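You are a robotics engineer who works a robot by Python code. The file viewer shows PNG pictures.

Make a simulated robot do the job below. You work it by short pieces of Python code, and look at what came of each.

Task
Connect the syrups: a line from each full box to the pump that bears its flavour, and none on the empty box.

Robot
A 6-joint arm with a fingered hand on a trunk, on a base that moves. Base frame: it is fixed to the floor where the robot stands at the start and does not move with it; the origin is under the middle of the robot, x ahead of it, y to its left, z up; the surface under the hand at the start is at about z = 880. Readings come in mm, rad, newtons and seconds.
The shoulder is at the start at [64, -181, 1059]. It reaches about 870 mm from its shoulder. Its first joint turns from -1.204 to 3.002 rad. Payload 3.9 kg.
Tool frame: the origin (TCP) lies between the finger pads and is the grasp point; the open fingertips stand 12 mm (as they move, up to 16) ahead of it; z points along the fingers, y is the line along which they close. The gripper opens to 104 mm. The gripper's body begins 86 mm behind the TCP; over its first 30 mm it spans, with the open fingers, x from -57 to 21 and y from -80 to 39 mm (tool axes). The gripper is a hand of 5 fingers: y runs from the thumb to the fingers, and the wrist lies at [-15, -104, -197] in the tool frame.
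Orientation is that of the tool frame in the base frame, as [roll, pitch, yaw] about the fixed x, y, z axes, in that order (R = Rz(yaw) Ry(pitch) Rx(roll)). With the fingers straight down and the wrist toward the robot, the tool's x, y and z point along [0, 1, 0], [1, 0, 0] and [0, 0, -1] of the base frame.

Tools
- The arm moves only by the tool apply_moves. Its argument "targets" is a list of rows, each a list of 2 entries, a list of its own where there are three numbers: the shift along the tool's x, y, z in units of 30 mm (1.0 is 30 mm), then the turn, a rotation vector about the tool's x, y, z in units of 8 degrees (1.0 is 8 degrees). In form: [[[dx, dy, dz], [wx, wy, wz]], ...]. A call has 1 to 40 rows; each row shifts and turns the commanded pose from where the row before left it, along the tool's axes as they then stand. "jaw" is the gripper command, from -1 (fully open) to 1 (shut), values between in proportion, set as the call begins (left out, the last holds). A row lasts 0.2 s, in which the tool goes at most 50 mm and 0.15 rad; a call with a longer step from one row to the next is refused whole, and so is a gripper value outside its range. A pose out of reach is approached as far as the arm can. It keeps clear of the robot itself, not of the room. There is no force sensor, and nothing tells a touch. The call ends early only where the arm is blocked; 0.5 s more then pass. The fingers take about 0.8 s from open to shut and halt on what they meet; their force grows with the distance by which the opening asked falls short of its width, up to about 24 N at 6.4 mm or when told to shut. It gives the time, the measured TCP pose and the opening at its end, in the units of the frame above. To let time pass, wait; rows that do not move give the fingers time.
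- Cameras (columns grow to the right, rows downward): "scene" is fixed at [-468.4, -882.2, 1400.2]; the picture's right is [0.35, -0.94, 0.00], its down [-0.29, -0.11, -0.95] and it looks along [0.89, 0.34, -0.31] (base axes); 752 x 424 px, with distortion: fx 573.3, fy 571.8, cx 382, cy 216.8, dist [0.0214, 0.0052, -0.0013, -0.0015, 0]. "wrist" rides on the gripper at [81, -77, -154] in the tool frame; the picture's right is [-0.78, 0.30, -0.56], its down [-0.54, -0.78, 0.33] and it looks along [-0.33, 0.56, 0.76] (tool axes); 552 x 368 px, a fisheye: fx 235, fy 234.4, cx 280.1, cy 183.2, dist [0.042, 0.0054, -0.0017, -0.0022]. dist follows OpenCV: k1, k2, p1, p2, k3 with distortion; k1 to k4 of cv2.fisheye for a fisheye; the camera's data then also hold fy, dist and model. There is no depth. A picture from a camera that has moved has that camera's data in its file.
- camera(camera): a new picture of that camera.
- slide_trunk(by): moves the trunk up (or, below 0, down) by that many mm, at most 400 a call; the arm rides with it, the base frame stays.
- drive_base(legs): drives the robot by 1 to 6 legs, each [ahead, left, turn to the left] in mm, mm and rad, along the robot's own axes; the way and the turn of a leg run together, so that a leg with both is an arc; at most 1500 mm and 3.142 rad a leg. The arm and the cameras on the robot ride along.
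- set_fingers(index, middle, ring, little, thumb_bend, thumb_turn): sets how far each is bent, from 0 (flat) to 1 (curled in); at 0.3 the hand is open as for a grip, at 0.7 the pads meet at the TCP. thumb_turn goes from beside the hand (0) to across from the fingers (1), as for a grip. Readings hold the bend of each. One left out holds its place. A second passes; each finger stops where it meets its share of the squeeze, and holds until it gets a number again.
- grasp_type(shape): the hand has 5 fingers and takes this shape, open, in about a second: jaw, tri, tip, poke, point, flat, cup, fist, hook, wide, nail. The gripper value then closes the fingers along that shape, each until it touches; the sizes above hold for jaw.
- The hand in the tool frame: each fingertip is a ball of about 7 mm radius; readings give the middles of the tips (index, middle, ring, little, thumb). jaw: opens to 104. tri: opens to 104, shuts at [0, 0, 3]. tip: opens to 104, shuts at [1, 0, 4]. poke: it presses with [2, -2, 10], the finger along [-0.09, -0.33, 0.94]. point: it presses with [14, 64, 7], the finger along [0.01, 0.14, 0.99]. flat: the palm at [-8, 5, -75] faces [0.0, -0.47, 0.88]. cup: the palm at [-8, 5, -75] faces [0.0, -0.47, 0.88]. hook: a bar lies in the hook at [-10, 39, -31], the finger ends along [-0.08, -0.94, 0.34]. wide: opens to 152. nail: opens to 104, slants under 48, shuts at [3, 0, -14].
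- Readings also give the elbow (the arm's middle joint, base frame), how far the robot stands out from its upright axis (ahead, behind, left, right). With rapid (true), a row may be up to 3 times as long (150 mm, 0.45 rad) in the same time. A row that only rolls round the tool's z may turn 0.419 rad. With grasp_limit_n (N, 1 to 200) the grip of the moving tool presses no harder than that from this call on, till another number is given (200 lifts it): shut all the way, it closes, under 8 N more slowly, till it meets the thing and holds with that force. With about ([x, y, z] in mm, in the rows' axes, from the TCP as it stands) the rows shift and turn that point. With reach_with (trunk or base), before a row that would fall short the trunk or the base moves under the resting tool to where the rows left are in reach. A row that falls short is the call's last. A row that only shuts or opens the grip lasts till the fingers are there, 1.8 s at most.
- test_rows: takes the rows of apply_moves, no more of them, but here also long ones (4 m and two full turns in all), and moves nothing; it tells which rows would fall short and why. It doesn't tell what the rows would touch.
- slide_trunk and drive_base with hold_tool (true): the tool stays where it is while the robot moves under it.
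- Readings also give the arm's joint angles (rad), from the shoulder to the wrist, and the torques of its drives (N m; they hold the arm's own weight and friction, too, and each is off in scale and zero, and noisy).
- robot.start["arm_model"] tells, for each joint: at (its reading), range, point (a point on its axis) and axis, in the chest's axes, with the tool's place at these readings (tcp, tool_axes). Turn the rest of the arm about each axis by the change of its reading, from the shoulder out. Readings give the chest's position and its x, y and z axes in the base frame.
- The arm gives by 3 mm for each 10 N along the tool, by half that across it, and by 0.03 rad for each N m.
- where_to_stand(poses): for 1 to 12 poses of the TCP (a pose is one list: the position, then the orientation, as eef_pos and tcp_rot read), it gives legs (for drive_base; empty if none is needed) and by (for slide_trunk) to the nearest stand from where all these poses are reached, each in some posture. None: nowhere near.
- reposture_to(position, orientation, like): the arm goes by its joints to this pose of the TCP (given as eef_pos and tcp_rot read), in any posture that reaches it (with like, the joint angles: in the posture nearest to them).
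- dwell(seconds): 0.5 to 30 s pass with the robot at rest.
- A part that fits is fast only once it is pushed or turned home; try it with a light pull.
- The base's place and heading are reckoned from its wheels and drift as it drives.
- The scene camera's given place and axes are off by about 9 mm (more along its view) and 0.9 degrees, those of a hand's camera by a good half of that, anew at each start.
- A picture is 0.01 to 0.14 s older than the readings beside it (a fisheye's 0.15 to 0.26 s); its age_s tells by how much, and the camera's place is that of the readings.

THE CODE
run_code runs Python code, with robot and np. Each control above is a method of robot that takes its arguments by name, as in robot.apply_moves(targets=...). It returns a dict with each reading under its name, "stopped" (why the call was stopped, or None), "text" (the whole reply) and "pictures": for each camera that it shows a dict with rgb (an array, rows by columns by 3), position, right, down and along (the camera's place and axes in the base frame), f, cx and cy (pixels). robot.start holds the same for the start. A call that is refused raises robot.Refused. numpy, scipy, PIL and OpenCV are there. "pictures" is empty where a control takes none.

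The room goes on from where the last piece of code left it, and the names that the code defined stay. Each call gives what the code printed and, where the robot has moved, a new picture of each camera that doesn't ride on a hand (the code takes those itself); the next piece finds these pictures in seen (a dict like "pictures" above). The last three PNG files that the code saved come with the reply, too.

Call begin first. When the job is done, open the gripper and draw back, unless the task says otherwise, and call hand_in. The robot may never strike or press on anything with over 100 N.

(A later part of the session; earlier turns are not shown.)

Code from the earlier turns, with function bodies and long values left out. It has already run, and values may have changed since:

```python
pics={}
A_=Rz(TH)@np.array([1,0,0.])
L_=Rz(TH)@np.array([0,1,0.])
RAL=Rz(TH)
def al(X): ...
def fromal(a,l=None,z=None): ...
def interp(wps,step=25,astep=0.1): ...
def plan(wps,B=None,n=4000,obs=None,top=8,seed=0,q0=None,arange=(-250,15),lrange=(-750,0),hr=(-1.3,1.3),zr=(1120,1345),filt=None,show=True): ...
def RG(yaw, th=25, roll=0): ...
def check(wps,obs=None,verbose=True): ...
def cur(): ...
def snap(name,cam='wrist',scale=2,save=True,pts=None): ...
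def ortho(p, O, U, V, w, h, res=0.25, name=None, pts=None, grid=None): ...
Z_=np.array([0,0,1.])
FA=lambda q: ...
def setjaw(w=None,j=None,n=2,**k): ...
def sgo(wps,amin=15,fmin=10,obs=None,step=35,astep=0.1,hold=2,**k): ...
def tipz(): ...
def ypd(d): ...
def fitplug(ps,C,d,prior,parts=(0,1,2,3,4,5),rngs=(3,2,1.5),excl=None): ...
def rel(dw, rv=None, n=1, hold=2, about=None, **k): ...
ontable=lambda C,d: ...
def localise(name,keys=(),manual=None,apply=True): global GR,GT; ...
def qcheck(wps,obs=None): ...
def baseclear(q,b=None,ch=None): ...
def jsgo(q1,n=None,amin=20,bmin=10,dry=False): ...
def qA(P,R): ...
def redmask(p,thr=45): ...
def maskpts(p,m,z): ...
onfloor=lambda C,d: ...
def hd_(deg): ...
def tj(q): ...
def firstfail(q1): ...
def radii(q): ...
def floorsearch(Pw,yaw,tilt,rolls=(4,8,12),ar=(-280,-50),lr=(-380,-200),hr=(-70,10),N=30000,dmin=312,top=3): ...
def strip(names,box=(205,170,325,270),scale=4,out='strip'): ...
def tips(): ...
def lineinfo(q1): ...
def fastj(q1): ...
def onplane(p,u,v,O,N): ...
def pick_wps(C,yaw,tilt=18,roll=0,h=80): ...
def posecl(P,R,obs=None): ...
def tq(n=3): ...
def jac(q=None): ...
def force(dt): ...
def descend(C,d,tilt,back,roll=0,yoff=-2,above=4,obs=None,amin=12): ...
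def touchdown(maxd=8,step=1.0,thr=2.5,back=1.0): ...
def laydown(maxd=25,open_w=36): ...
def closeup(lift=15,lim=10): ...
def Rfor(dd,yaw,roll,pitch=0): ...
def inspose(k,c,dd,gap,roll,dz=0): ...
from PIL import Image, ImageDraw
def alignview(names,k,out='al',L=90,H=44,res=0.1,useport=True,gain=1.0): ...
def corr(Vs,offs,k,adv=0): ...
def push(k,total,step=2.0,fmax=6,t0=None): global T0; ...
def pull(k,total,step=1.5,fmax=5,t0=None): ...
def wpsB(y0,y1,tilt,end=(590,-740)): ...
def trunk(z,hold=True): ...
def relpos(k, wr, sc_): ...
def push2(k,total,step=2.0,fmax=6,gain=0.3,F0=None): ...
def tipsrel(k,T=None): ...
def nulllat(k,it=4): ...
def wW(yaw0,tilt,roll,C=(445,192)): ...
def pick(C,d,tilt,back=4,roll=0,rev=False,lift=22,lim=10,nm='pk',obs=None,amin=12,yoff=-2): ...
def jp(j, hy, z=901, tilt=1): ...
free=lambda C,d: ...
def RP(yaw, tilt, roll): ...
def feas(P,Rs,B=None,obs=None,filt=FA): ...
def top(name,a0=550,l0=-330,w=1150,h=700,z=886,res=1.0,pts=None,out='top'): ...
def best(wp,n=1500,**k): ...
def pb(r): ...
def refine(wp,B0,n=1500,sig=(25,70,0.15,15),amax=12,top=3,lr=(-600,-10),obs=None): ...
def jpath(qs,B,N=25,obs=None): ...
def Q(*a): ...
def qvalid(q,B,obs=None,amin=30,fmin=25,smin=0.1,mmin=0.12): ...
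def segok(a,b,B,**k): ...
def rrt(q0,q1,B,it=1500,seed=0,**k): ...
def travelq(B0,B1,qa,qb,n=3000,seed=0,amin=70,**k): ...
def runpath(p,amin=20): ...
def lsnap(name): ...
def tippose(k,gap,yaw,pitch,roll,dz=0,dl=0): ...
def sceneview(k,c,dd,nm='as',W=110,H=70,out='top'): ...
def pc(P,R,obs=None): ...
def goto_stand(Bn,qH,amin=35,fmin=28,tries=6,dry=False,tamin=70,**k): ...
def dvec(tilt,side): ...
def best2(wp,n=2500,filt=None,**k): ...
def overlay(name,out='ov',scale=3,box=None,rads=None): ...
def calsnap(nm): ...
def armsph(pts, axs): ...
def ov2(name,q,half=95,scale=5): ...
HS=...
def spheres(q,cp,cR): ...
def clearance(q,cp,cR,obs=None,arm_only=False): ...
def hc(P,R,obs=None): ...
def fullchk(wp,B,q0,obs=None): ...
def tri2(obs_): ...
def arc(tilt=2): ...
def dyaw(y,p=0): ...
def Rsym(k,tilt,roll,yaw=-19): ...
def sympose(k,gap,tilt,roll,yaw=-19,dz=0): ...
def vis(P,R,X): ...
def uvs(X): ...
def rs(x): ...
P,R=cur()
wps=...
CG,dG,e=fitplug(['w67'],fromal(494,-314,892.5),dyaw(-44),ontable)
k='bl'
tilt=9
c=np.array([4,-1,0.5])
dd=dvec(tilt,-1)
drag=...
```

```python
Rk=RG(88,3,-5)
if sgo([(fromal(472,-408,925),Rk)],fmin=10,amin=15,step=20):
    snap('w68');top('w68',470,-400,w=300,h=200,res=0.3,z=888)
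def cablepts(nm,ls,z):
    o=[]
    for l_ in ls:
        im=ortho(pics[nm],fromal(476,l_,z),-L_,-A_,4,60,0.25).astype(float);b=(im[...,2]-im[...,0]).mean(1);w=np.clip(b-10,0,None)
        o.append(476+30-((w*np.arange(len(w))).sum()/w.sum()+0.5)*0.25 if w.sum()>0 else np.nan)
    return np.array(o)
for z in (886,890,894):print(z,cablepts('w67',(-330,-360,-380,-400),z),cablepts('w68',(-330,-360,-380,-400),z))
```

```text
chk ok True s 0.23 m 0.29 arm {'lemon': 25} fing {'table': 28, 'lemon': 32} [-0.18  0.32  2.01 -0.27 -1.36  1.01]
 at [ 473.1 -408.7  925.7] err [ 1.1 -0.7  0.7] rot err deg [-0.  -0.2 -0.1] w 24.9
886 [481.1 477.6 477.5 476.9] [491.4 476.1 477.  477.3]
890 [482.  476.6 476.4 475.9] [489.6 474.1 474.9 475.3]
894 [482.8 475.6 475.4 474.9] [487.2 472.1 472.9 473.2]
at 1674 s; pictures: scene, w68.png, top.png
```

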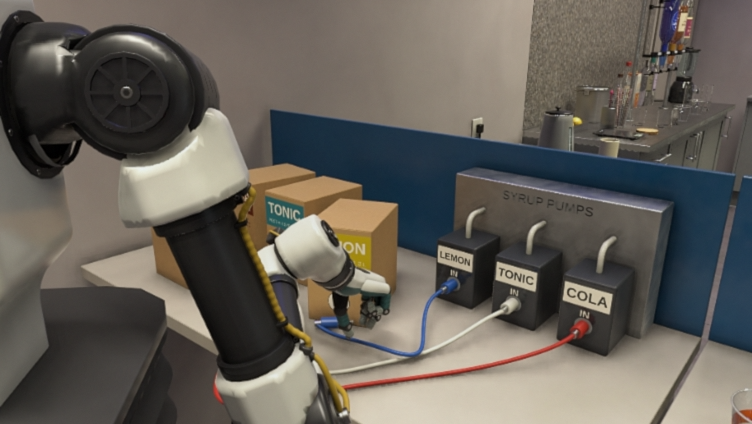

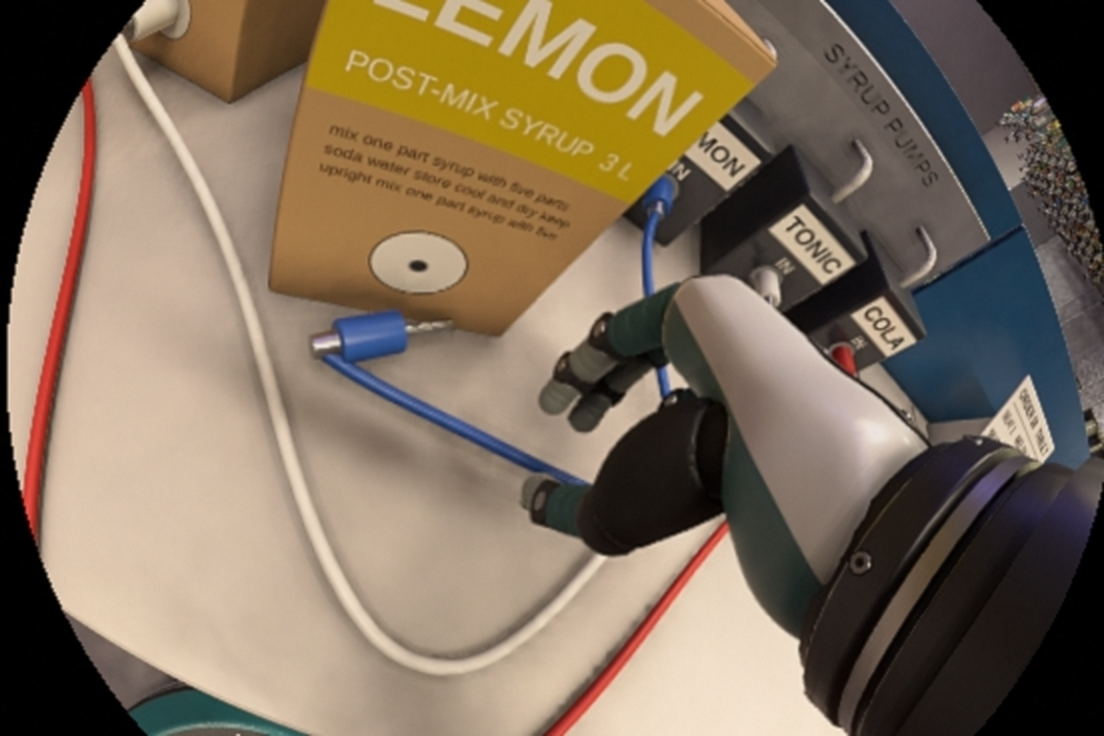

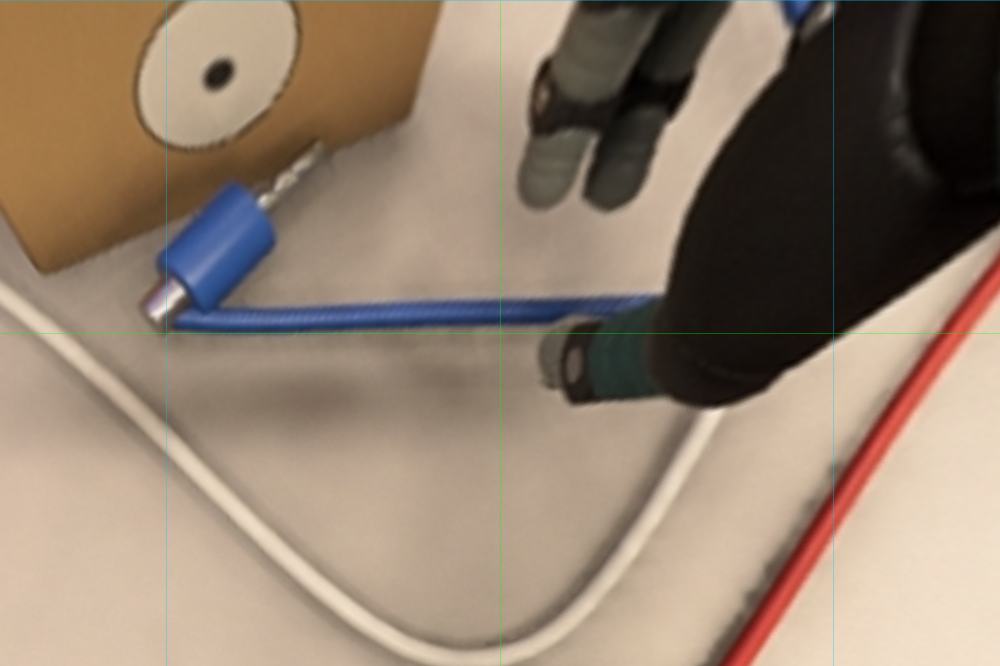

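```python
ok=descend(fromal(476.5,-408,888),dyaw(89),3,0,roll=-5,yoff=0,above=4,amin=12)
if ok:
    touchdown(maxd=8,thr=2.3,back=0.5)
    setjaw(12,n=2,grasp_limit_n=6);setjaw(j=1,n=4,grasp_limit_n=6)
    snap('w69',save=False)
    rel(Z_*10,n=2,hold=0)
    rel(-A_*20-L_*22,n=4)
    snap('w70');tips()
```

```text
chk ok True s 0.34 m 0.43 arm {'table': 51, 'lemon': 22} fing {'table': 1, 'lemon': 29, 'apron': 35} [-0.19  0.3   1.93 -0.28 -1.26  1.01]
 at [ 476.6 -409.   897.7] err [ 0.1 -1.  -0.3] rot err deg [ 0.2 -0.3 -0. ] w 24.9
  down 1.0 F [-1.  -0.2  0.7] z 897.3
  down 2.0 F [ 0.2 -0.1 -0.2] z 895.5
  down 3.0 F [-0.4  0.1  0.3] z 894.6
  down 4.0 F [-0.3  0.   0.1] z 894.6
  down 5.0 F [-2.2  0.2  3.7] z 894.8
 jaw w 12.8 [9.2, 13.4, 3.9] [-8.8, 13.0, 3.9] [0.0, -12.6, 3.0]
 jaw w 0.0 [8.8, 6.6, 4.5] [-8.7, 6.1, 4.1] [0.2, -10.4, 4.2]
 w 0.0 [8.8, 6.6, 4.5] [-8.7, 6.1, 4.1] [0.2, -10.4, 4.2]
at 1688 s; pictures: scene, w70.png
```

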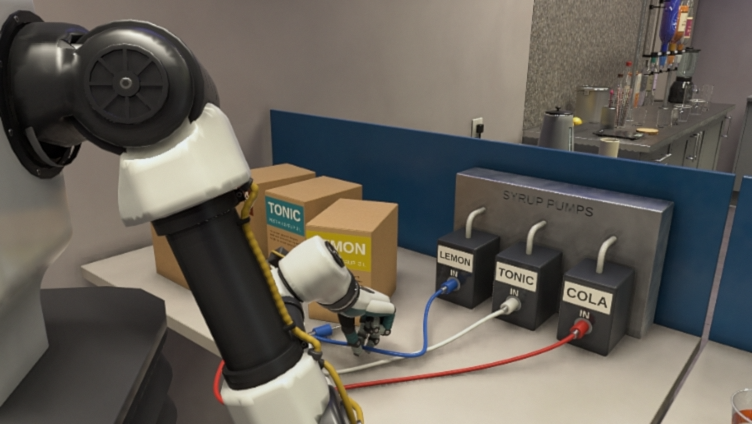

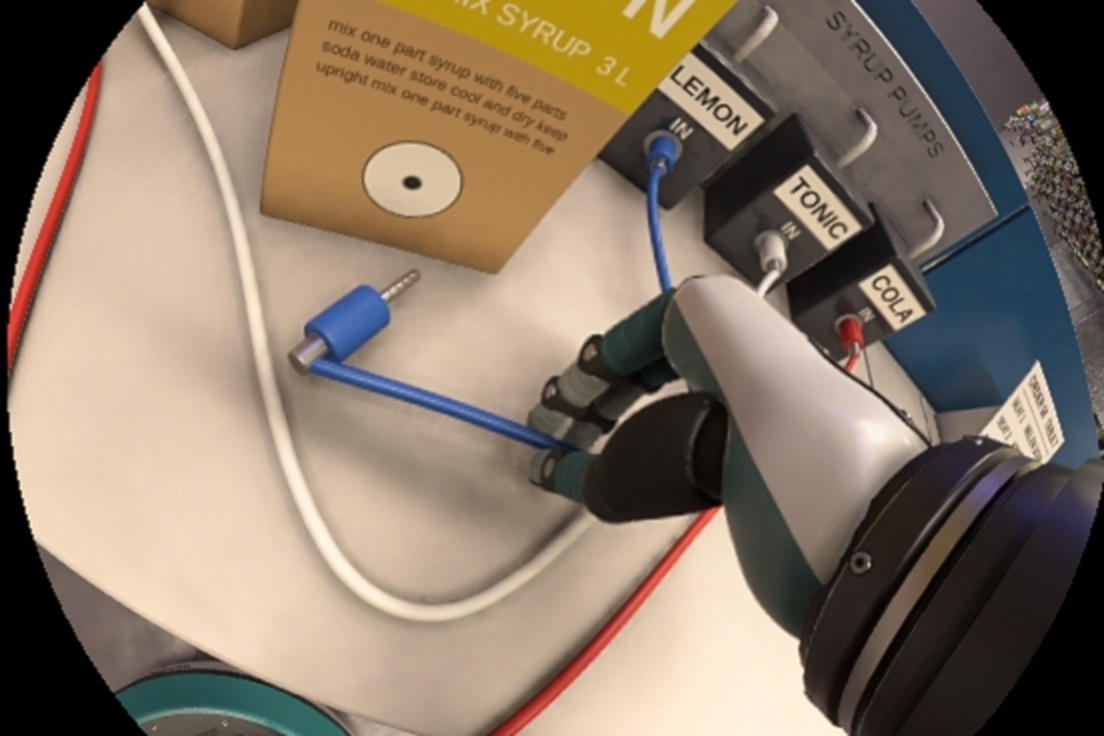

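```python
rel(Z_*4-L_*50+A_*0,n=6)
snap('w71');top('w71',460,-420,w=320,h=240,res=0.33,z=891);print(al(cur()[0]))
```

```text
[ 456.8 -481.3  907. ]
at 1690 s; pictures: scene, w71.png, top.png
```

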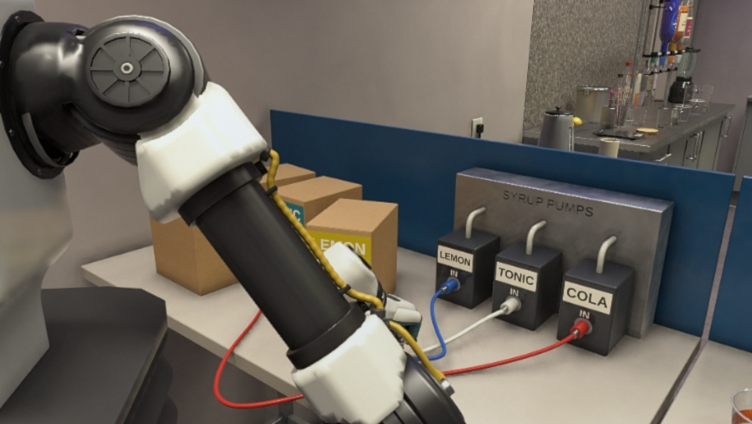

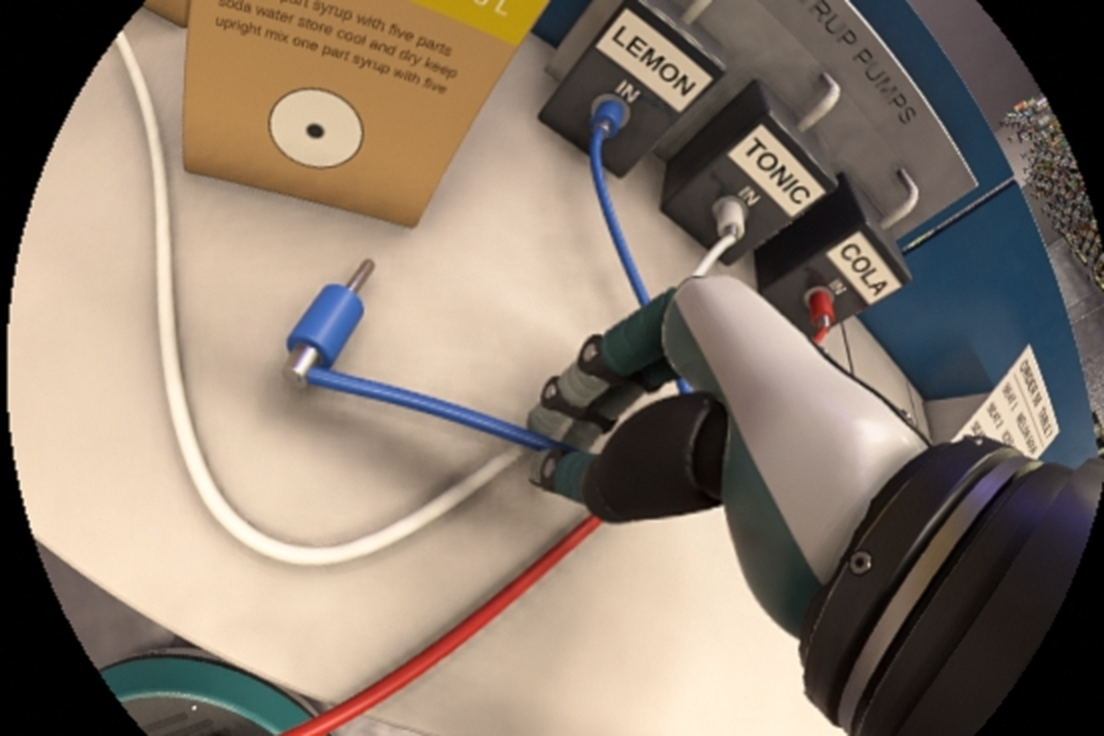

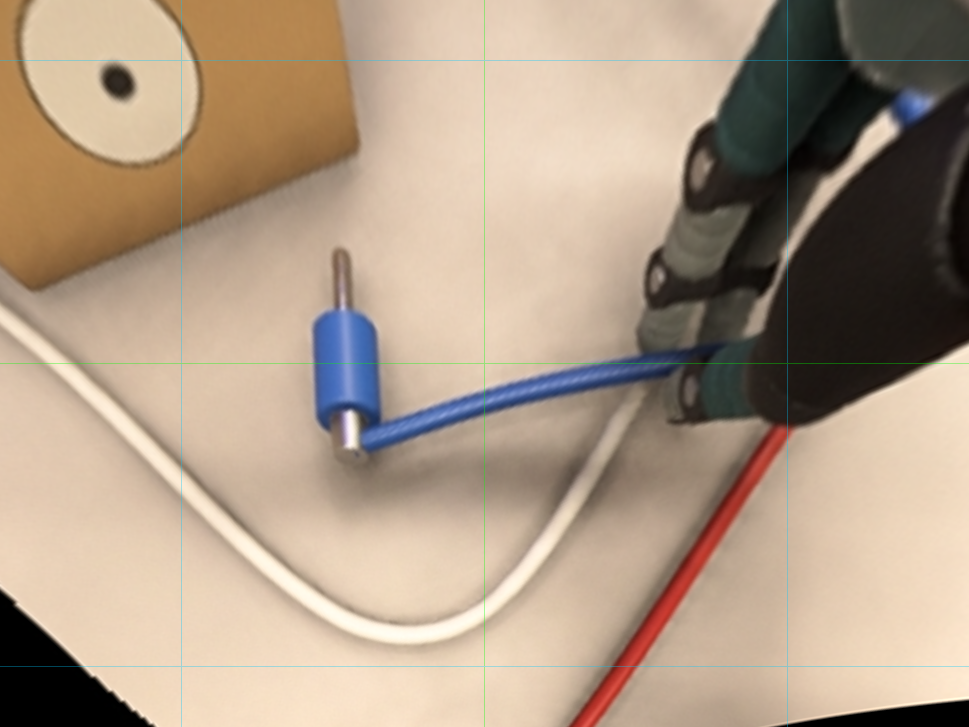

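```python
rel(-Z_*4-L_*30-A_*8,n=4)
snap('w72');top('w72',460,-420,w=320,h=240,res=0.33,z=891);print(al(cur()[0]))
```

```text
[ 448.7 -512.   903. ]
at 1691 s; pictures: scene, w72.png, top.png
```

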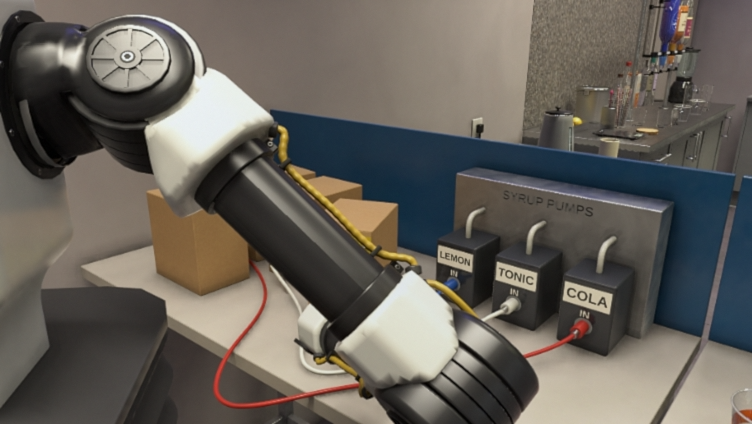

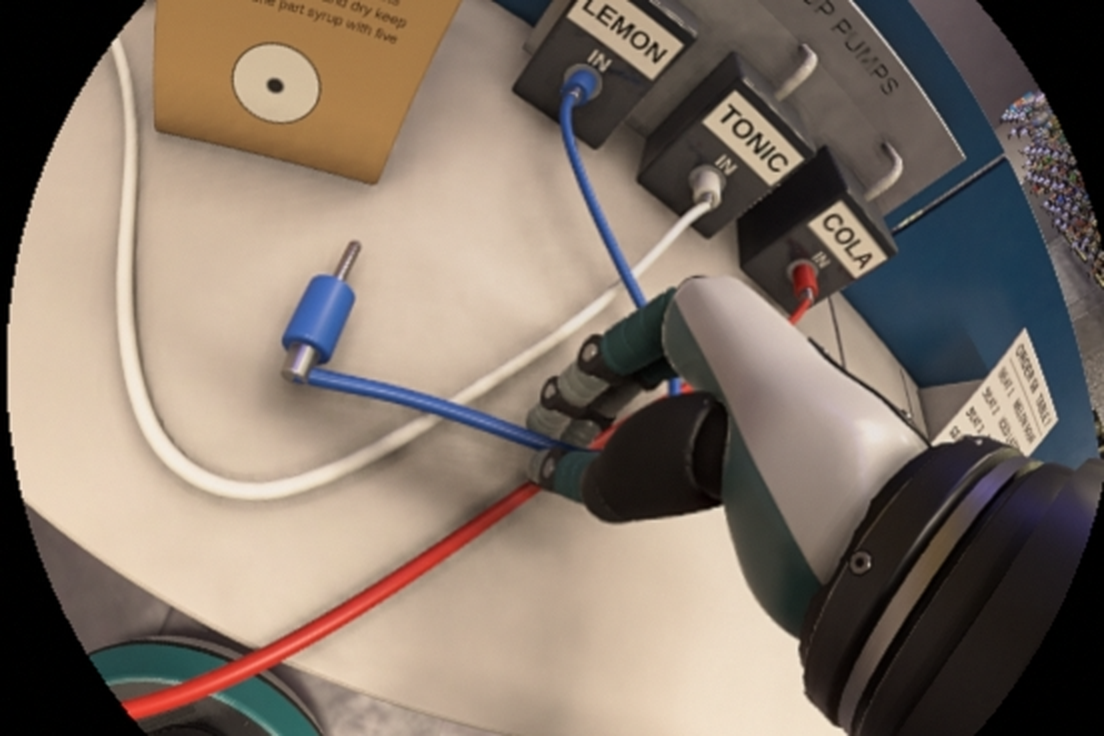

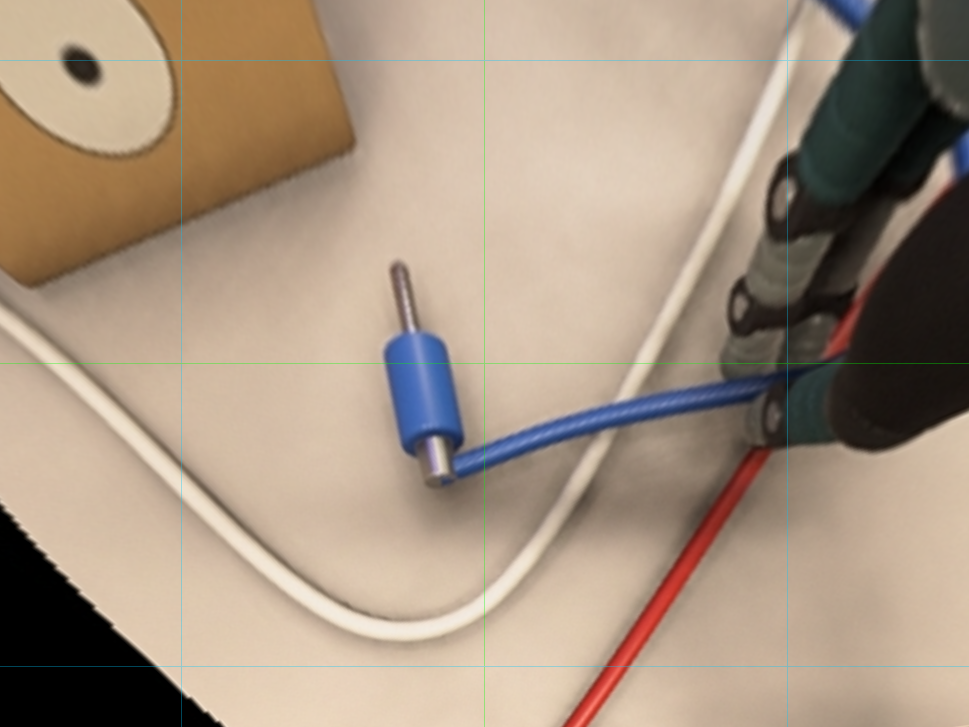

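```python
wps=[(fromal(428,-520,904),RG(78,3,-3)),(fromal(400,-520,904),RG(66,3,0))]
if sgo(wps,fmin=5,amin=15,step=10,astep=0.06):
    snap('w73');top('w73',460,-440,w=360,h=260,res=0.36,z=891);print(al(cur()[0]))
```

```text
chk ok True s 0.18 m 0.31 arm {'table': 58} fing {'table': 5, 'apron': 39} [-0.54  0.48  2.2  -0.24 -1.53  1.54]
 at [ 405.3 -517.3  905.7] err [5.3 2.7 1.7] rot err deg [-0.1 -0.3  0.9] w 0.0
[ 405.3 -517.3  905.7]
at 1694 s; pictures: scene, w73.png, top.png
```

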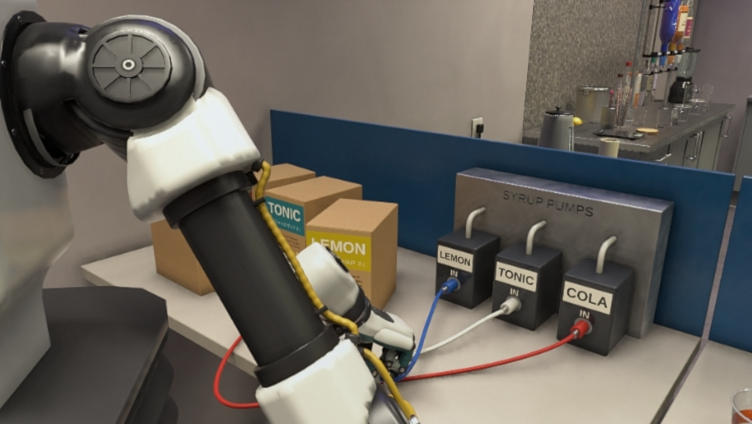

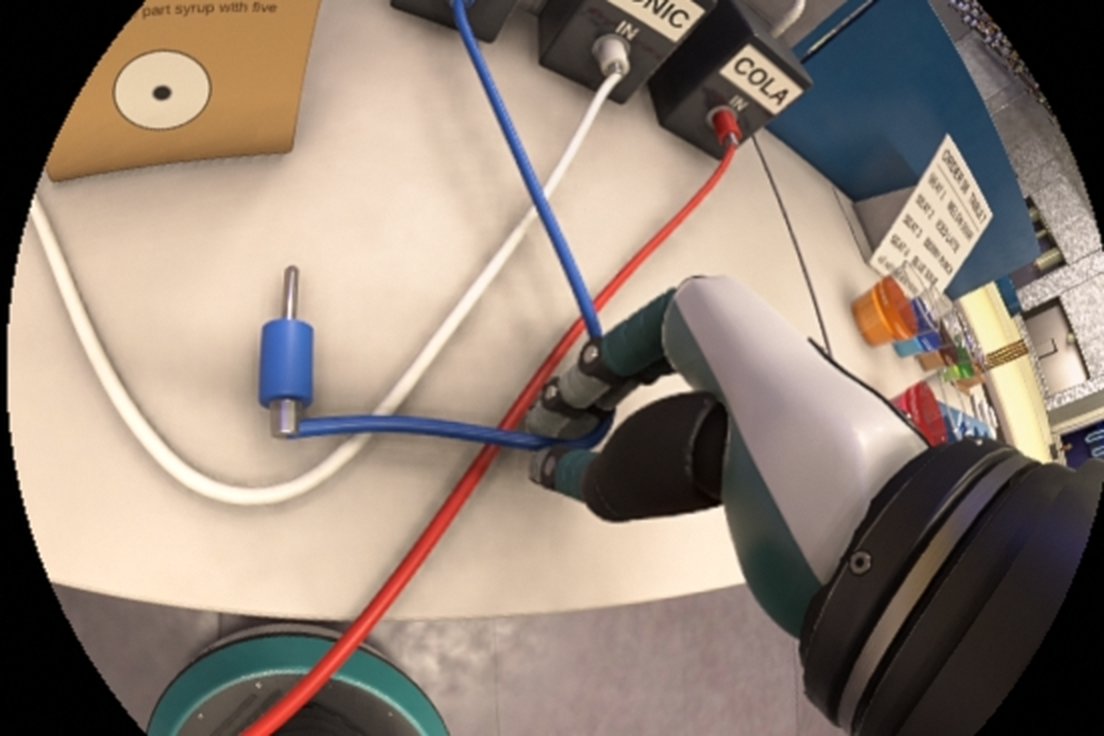

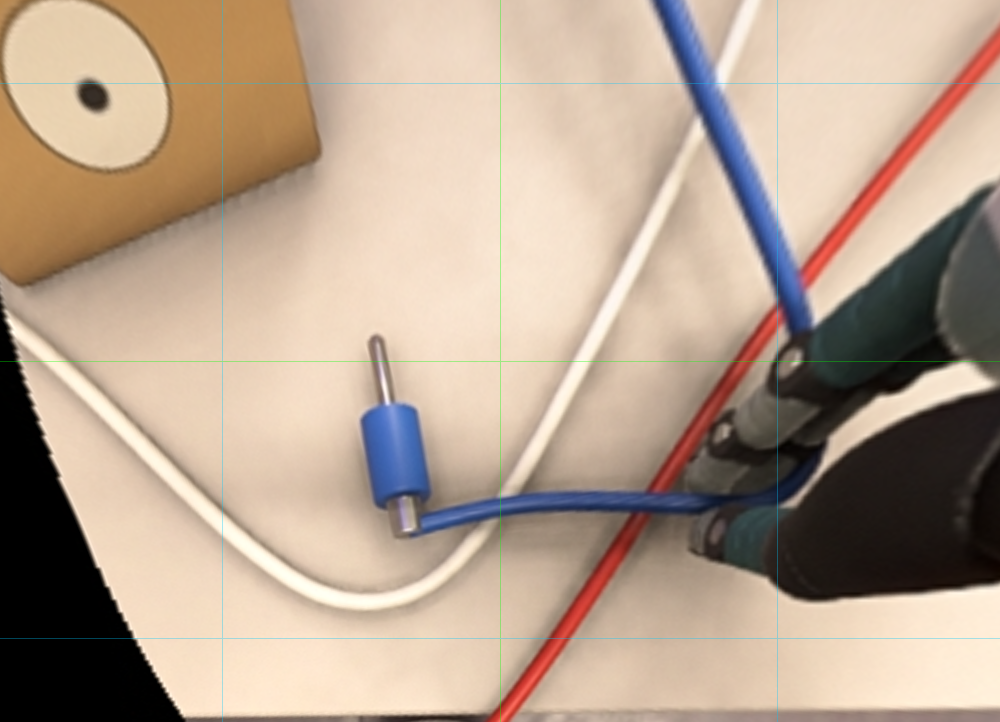

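```python
t1=tq(2)
rel(A_*18+L_*4,n=2)
print('force change',(RAL.T@force(t1-tq(2))).round(1),al(cur()[0]))
snap('w74');top('w74',460,-440,w=360,h=260,res=0.36,z=891)
```

```text
force change [3.4 4.  2.8] [ 419.3 -516.1  903.9]
at 1696 s; pictures: scene, w74.png, top.png
```

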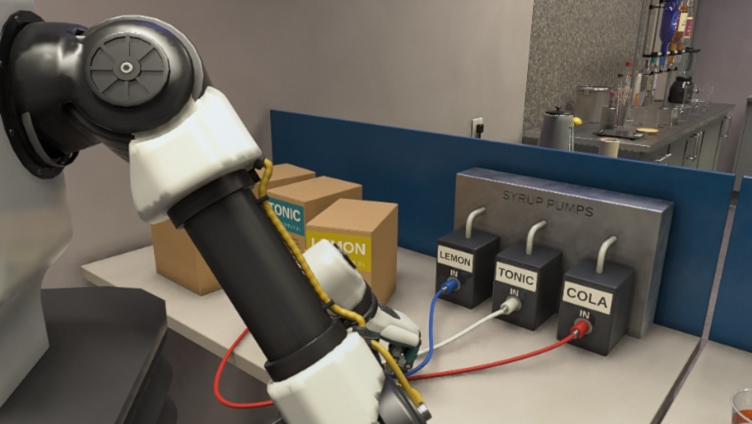

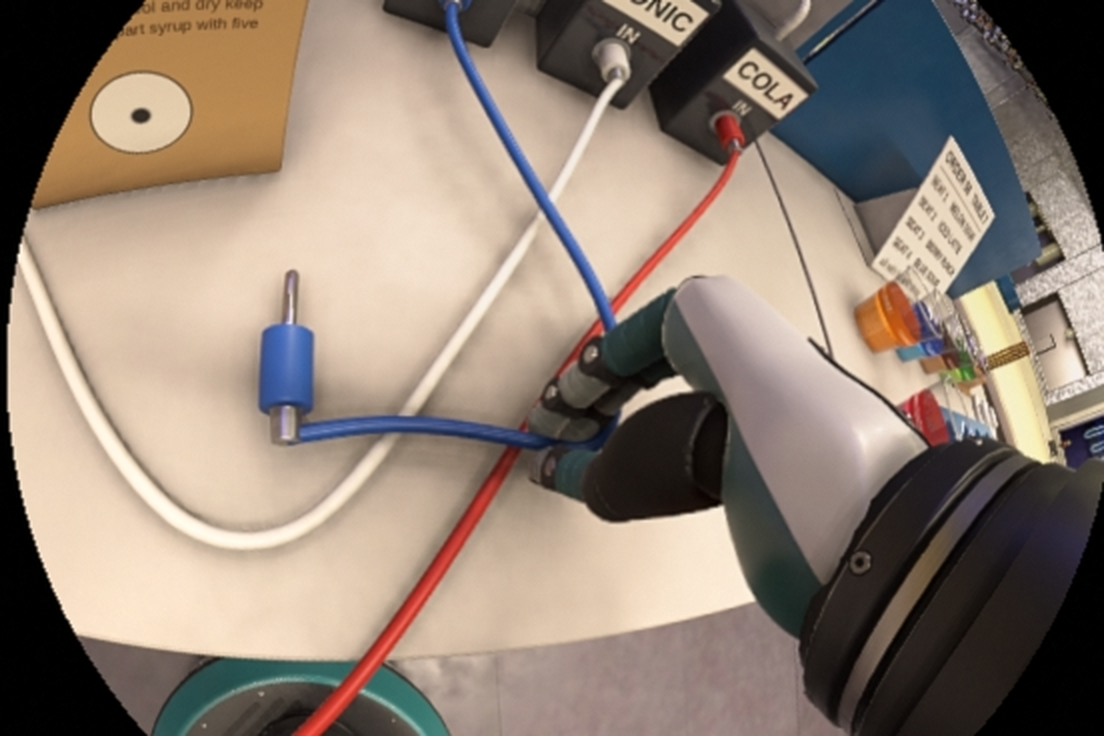

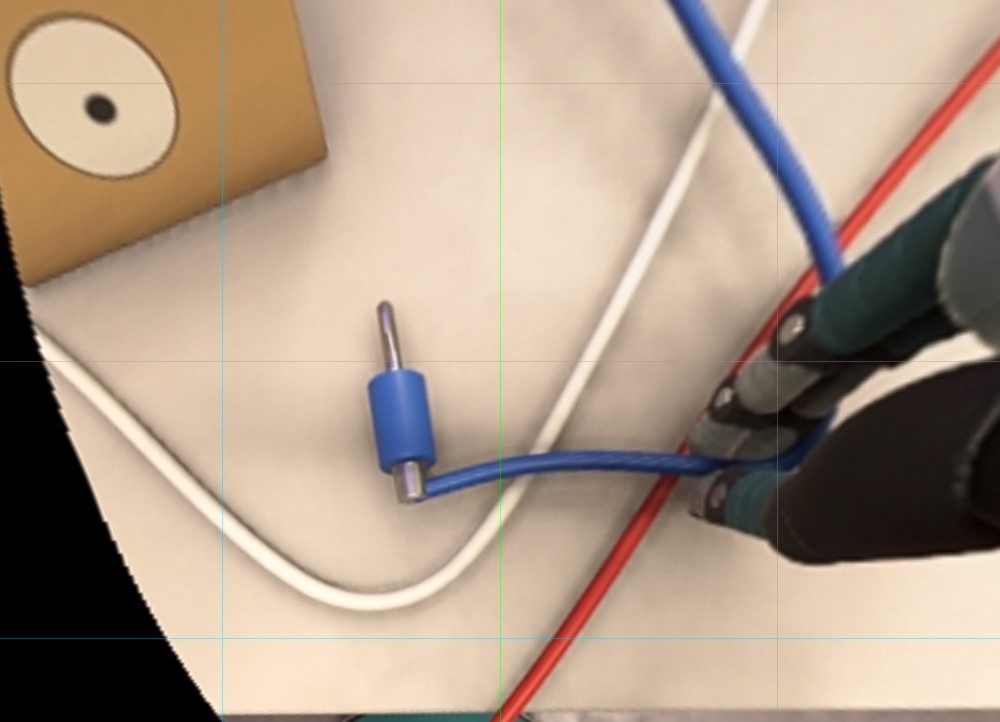

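```python
setjaw(14,n=2);setjaw(30,n=2)
P,R=cur()
if sgo([(P+Z_*40,R),(fromal(470,-470,965),RG(60,7,5))],fmin=3,amin=15,step=20):
    snap('w75');top('w75',470,-440,w=360,h=300,res=0.36,z=891)
    CG,dG,e=fitplug(['w75'],fromal(438,-404,892.5),dyaw(8),ontable);print(al(CG),ypd(dG),e)
    snap('s75','scene',save=False);im=pics['s75']['rgb'][255:345,420:610];Image.fromarray(im).resize((190*7,90*7),Image.BICUBIC).save('cmp.png')
```

```text
jaw w 13.1 [8.0, 8.6, 3.4] [-9.1, 15.6, 3.6] [1.8, -11.6, 1.9]
 jaw w 30.5 [8.7, 22.0, 4.1] [-9.9, 24.6, 3.9] [-0.1, -22.5, 2.7]
 chk ok True s 0.14 m 0.23 arm {'table': 57} fing {'table': 7} [-0.22  0.63  2.16  0.05 -1.76  1.6 ]
 at [ 468.2 -468.6  964.5] err [-1.8  1.4 -0.5] rot err deg [-0.3 -0.   0.2] w 30.1
[ 439.6 -404.5  892.5] (8.4, -0.0) 0.06
at 1701 s; pictures: scene, w75.png, top.png, cmp.png
```

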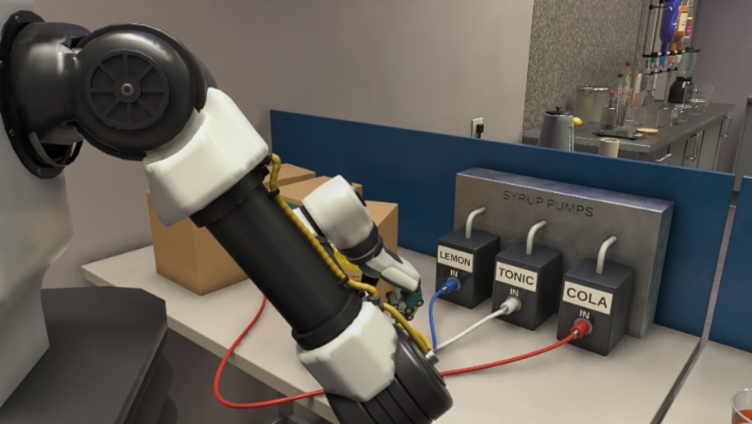

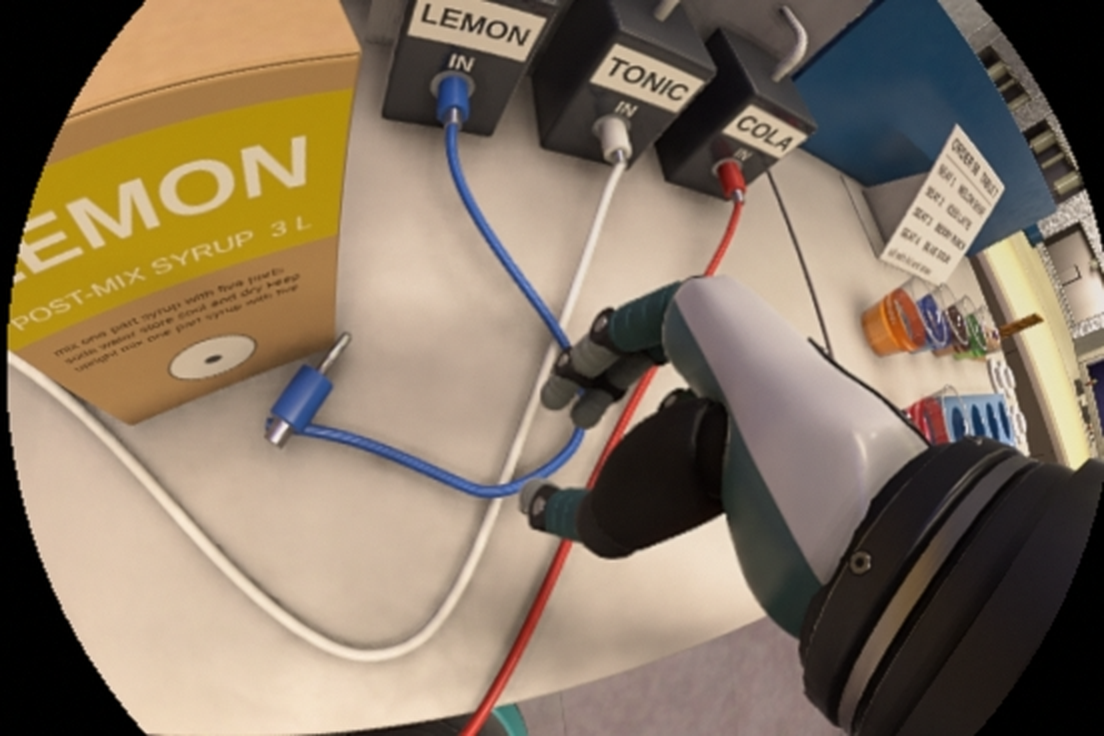

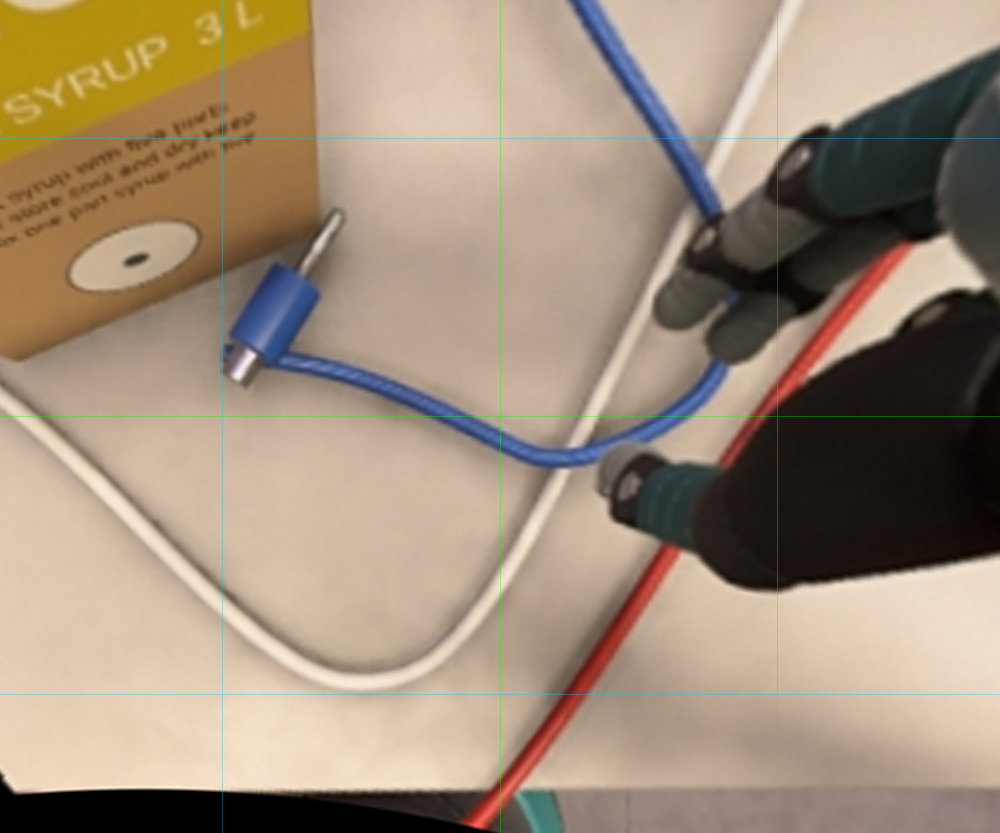

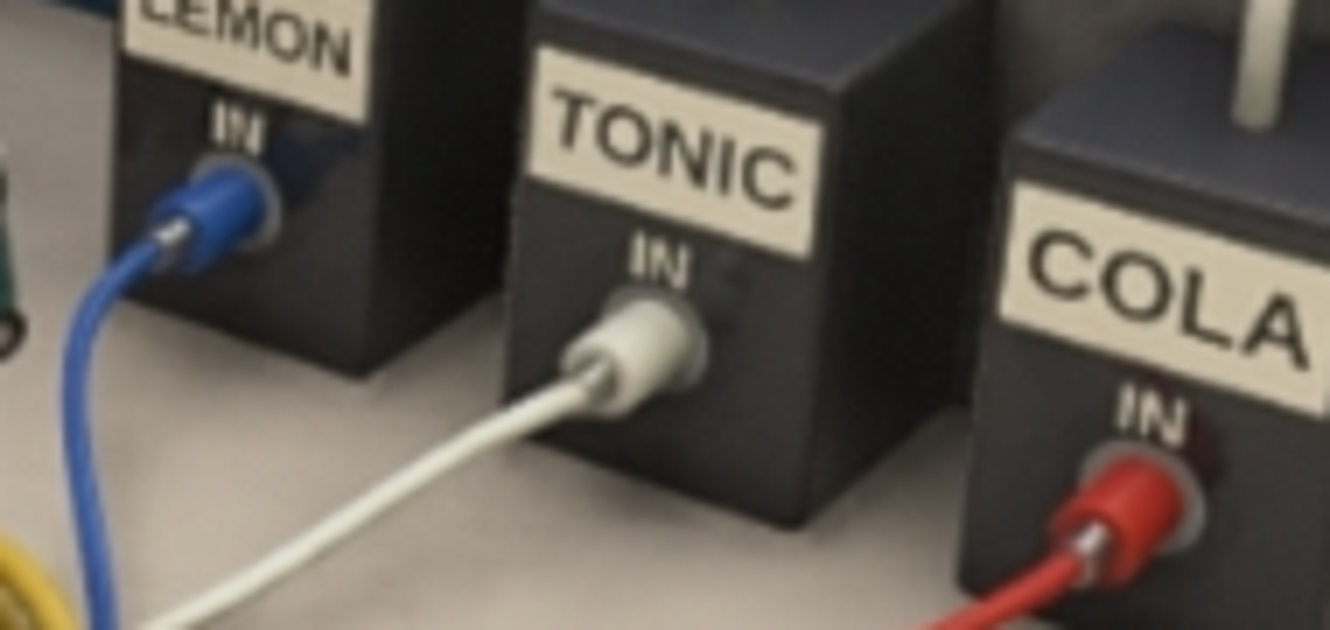

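```python
Rk=RG(67,3,0);print(hc(fromal(470,-422,894),Rk))
setjaw(26,n=2)
if sgo([(fromal(467,-424,925),Rk)],fmin=10,amin=15,step=20):
    snap('w76');top('w76',470,-400,w=300,h=200,res=0.3,z=888,pts=np.array([fromal(470,-422,888)]))
def cablepts(nm,ls,z,a0=476):
    o=[]
    for l_ in ls:
        im=ortho(pics[nm],fromal(a0,l_,z),-L_,-A_,4,60,0.25).astype(float);b=(im[...,2]-im[...,0]).mean(1);w=np.clip(b-10,0,None)
        o.append(a0+30-((w*np.arange(len(w))).sum()/w.sum()+0.5)*0.25 if w.sum()>0 else np.nan)
    return np.array(o)
for z in (886,890,894):print(z,cablepts('w75',(-390,-400,-410,-420),z),cablepts('w76',(-390,-400,-410,-420),z))
```

```text
(52.932816560575766, 'lemon', 13)
 jaw w 26.8 [9.0, 19.7, 3.6] [-9.1, 18.7, 3.4] [0.1, -19.7, 3.4]
 chk ok True s 0.19 m 0.24 arm {'lemon': 56} fing {'table': 29} [-0.08  0.27  1.96 -0.33 -1.63  1.24]
 at [ 467.8 -423.1  925.4] err [0.8 0.9 0.4] rot err deg [-0.2  0.3 -0.2] w 27.2
886 [484.6 480.9 476.7 472.3] [482.7 479.2 475.2 470.9]
890 [483.9 480.2 476.  471.5] [481.1 477.4 473.4 469. ]
894 [483.1 479.4 475.2 470.7] [479.4 475.7 471.5 467.1]
at 1703 s; pictures: scene, w76.png, top.png
```

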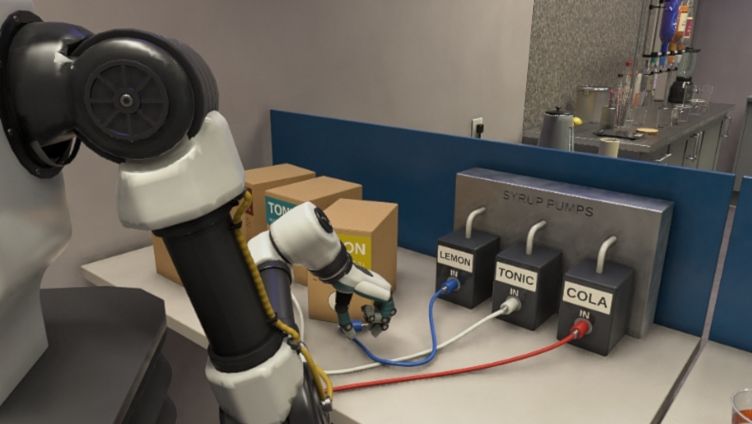

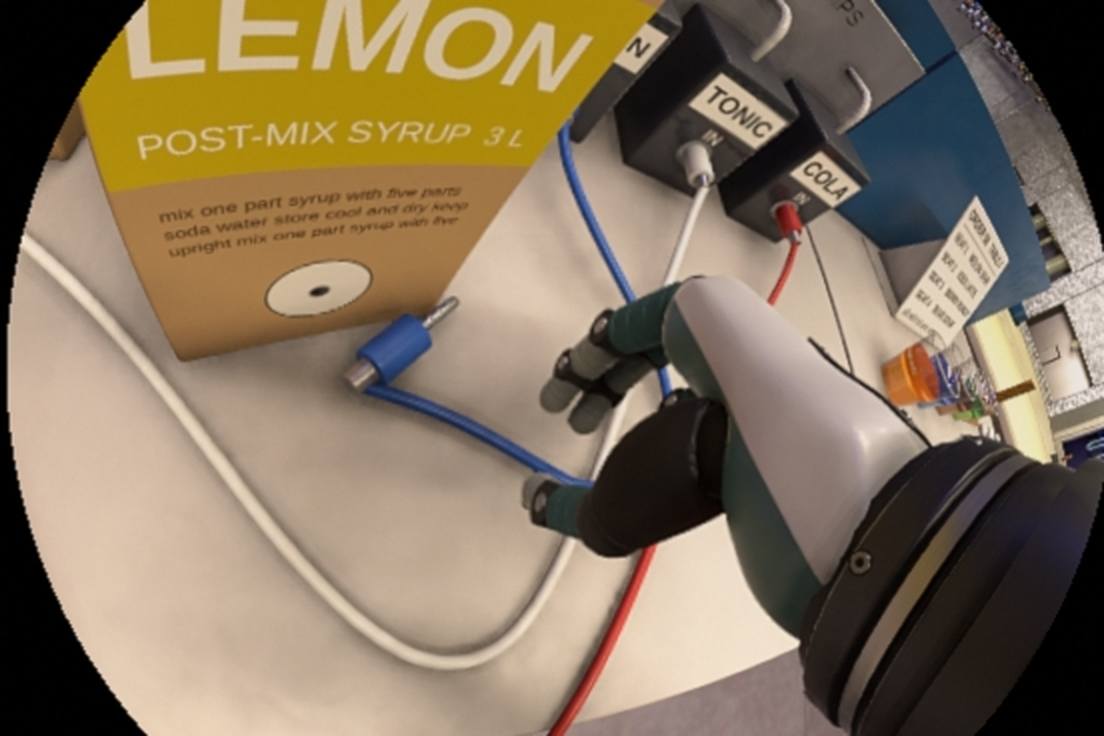

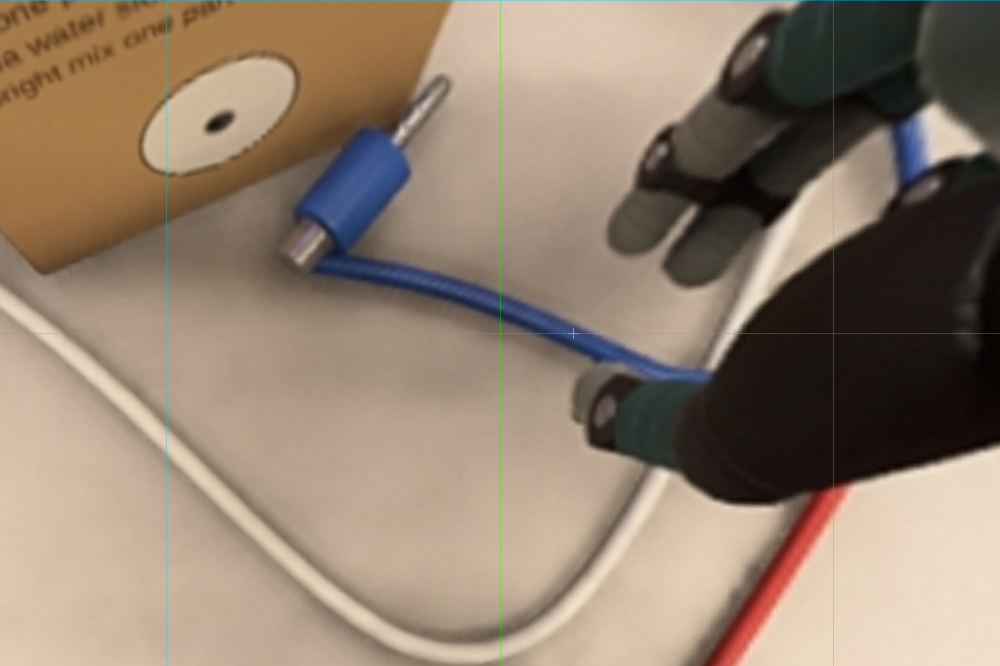

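```python
ok=descend(fromal(474.5,-412,886),dyaw(66),3,0,roll=0,yoff=0,above=3,amin=12)
if ok:
    touchdown(maxd=8,thr=2.0,back=0.5)
    setjaw(12,n=2,grasp_limit_n=6);setjaw(j=1,n=4,grasp_limit_n=6)
    rel(Z_*8,n=2,hold=0)
    Rk=RG(66,3,0)
    if sgo([(fromal(445,-425,902),Rk),(fromal(428,-448,904),Rk),(fromal(408,-468,904),RG(62,3,0))],fmin=2,amin=15,step=8):
        snap('w77');top('w77',460,-440,w=360,h=260,res=0.36,z=891);tips()
```

```text
chk ok True s 0.35 m 0.35 arm {'table': 49, 'lemon': 42} fing {'table': 0, 'apron': 34} [-0.05  0.22  1.83 -0.38 -1.54  1.26]
 at [ 473.6 -413.4  897.7] err [-0.9 -1.4  1.3] rot err deg [ 0.2 -0.1  0.1] w 27.2
  down 1.0 F [ 0.3 -0.1 -0.5] z 897.2
  down 2.0 F [ 1.2 -0.6 -1.2] z 895.3
  down 3.0 F [ 0.8 -0.4 -1. ] z 894.9
  down 4.0 F [ 0.7 -0.4 -0.7] z 894.1
  down 5.0 F [ 0.6 -0.2 -0.8] z 892.4
  down 6.0 F [ 0.2 -0.4  2.4] z 892.2
 jaw w 10.4 [8.7, 13.6, 3.8] [-8.7, 13.2, 3.1] [0.0, -13.7, 2.8]
 jaw w 0.0 [9.1, 2.7, 3.3] [-9.0, 5.6, 5.0] [0.1, -10.9, 4.5]
 chk ok True s 0.32 m 0.28 arm {'table': 52, 'lemon': 43} fing {'table': 1, 'apron': 35} [-0.3   0.23  2.09 -0.41 -1.61  1.37]
NOT MOVED
at 1717 s; pictures: scene
```

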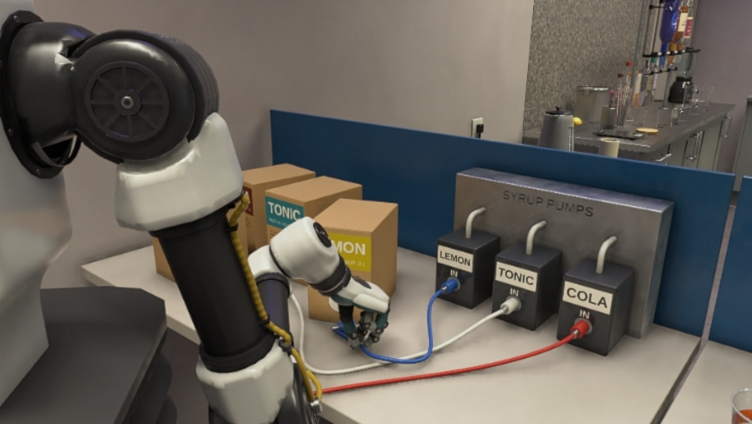

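```python
print(al(cur()[0]))
if sgo([(fromal(445,-425,903),Rk),(fromal(428,-448,905),Rk),(fromal(408,-468,905),RG(62,3,0))],fmin=-1,amin=15,step=8):
    snap('w77');top('w77',460,-440,w=360,h=260,res=0.36,z=891);tips()
```

```text
[ 475.7 -413.6  899. ]
 chk ok True s 0.32 m 0.28 arm {'table': 52, 'lemon': 43} fing {'table': 1, 'apron': 35} [-0.3   0.23  2.09 -0.41 -1.62  1.37]
 at [ 406.8 -466.2  906.4] err [-1.2  1.8  1.4] rot err deg [ 0.3 -0.1 -0.2] w 0.0
 w 0.0 [7.3, -3.3, 1.8] [-8.9, 8.0, 4.1] [0.9, -8.8, 4.0]
at 1720 s; pictures: scene, w77.png, top.png
```

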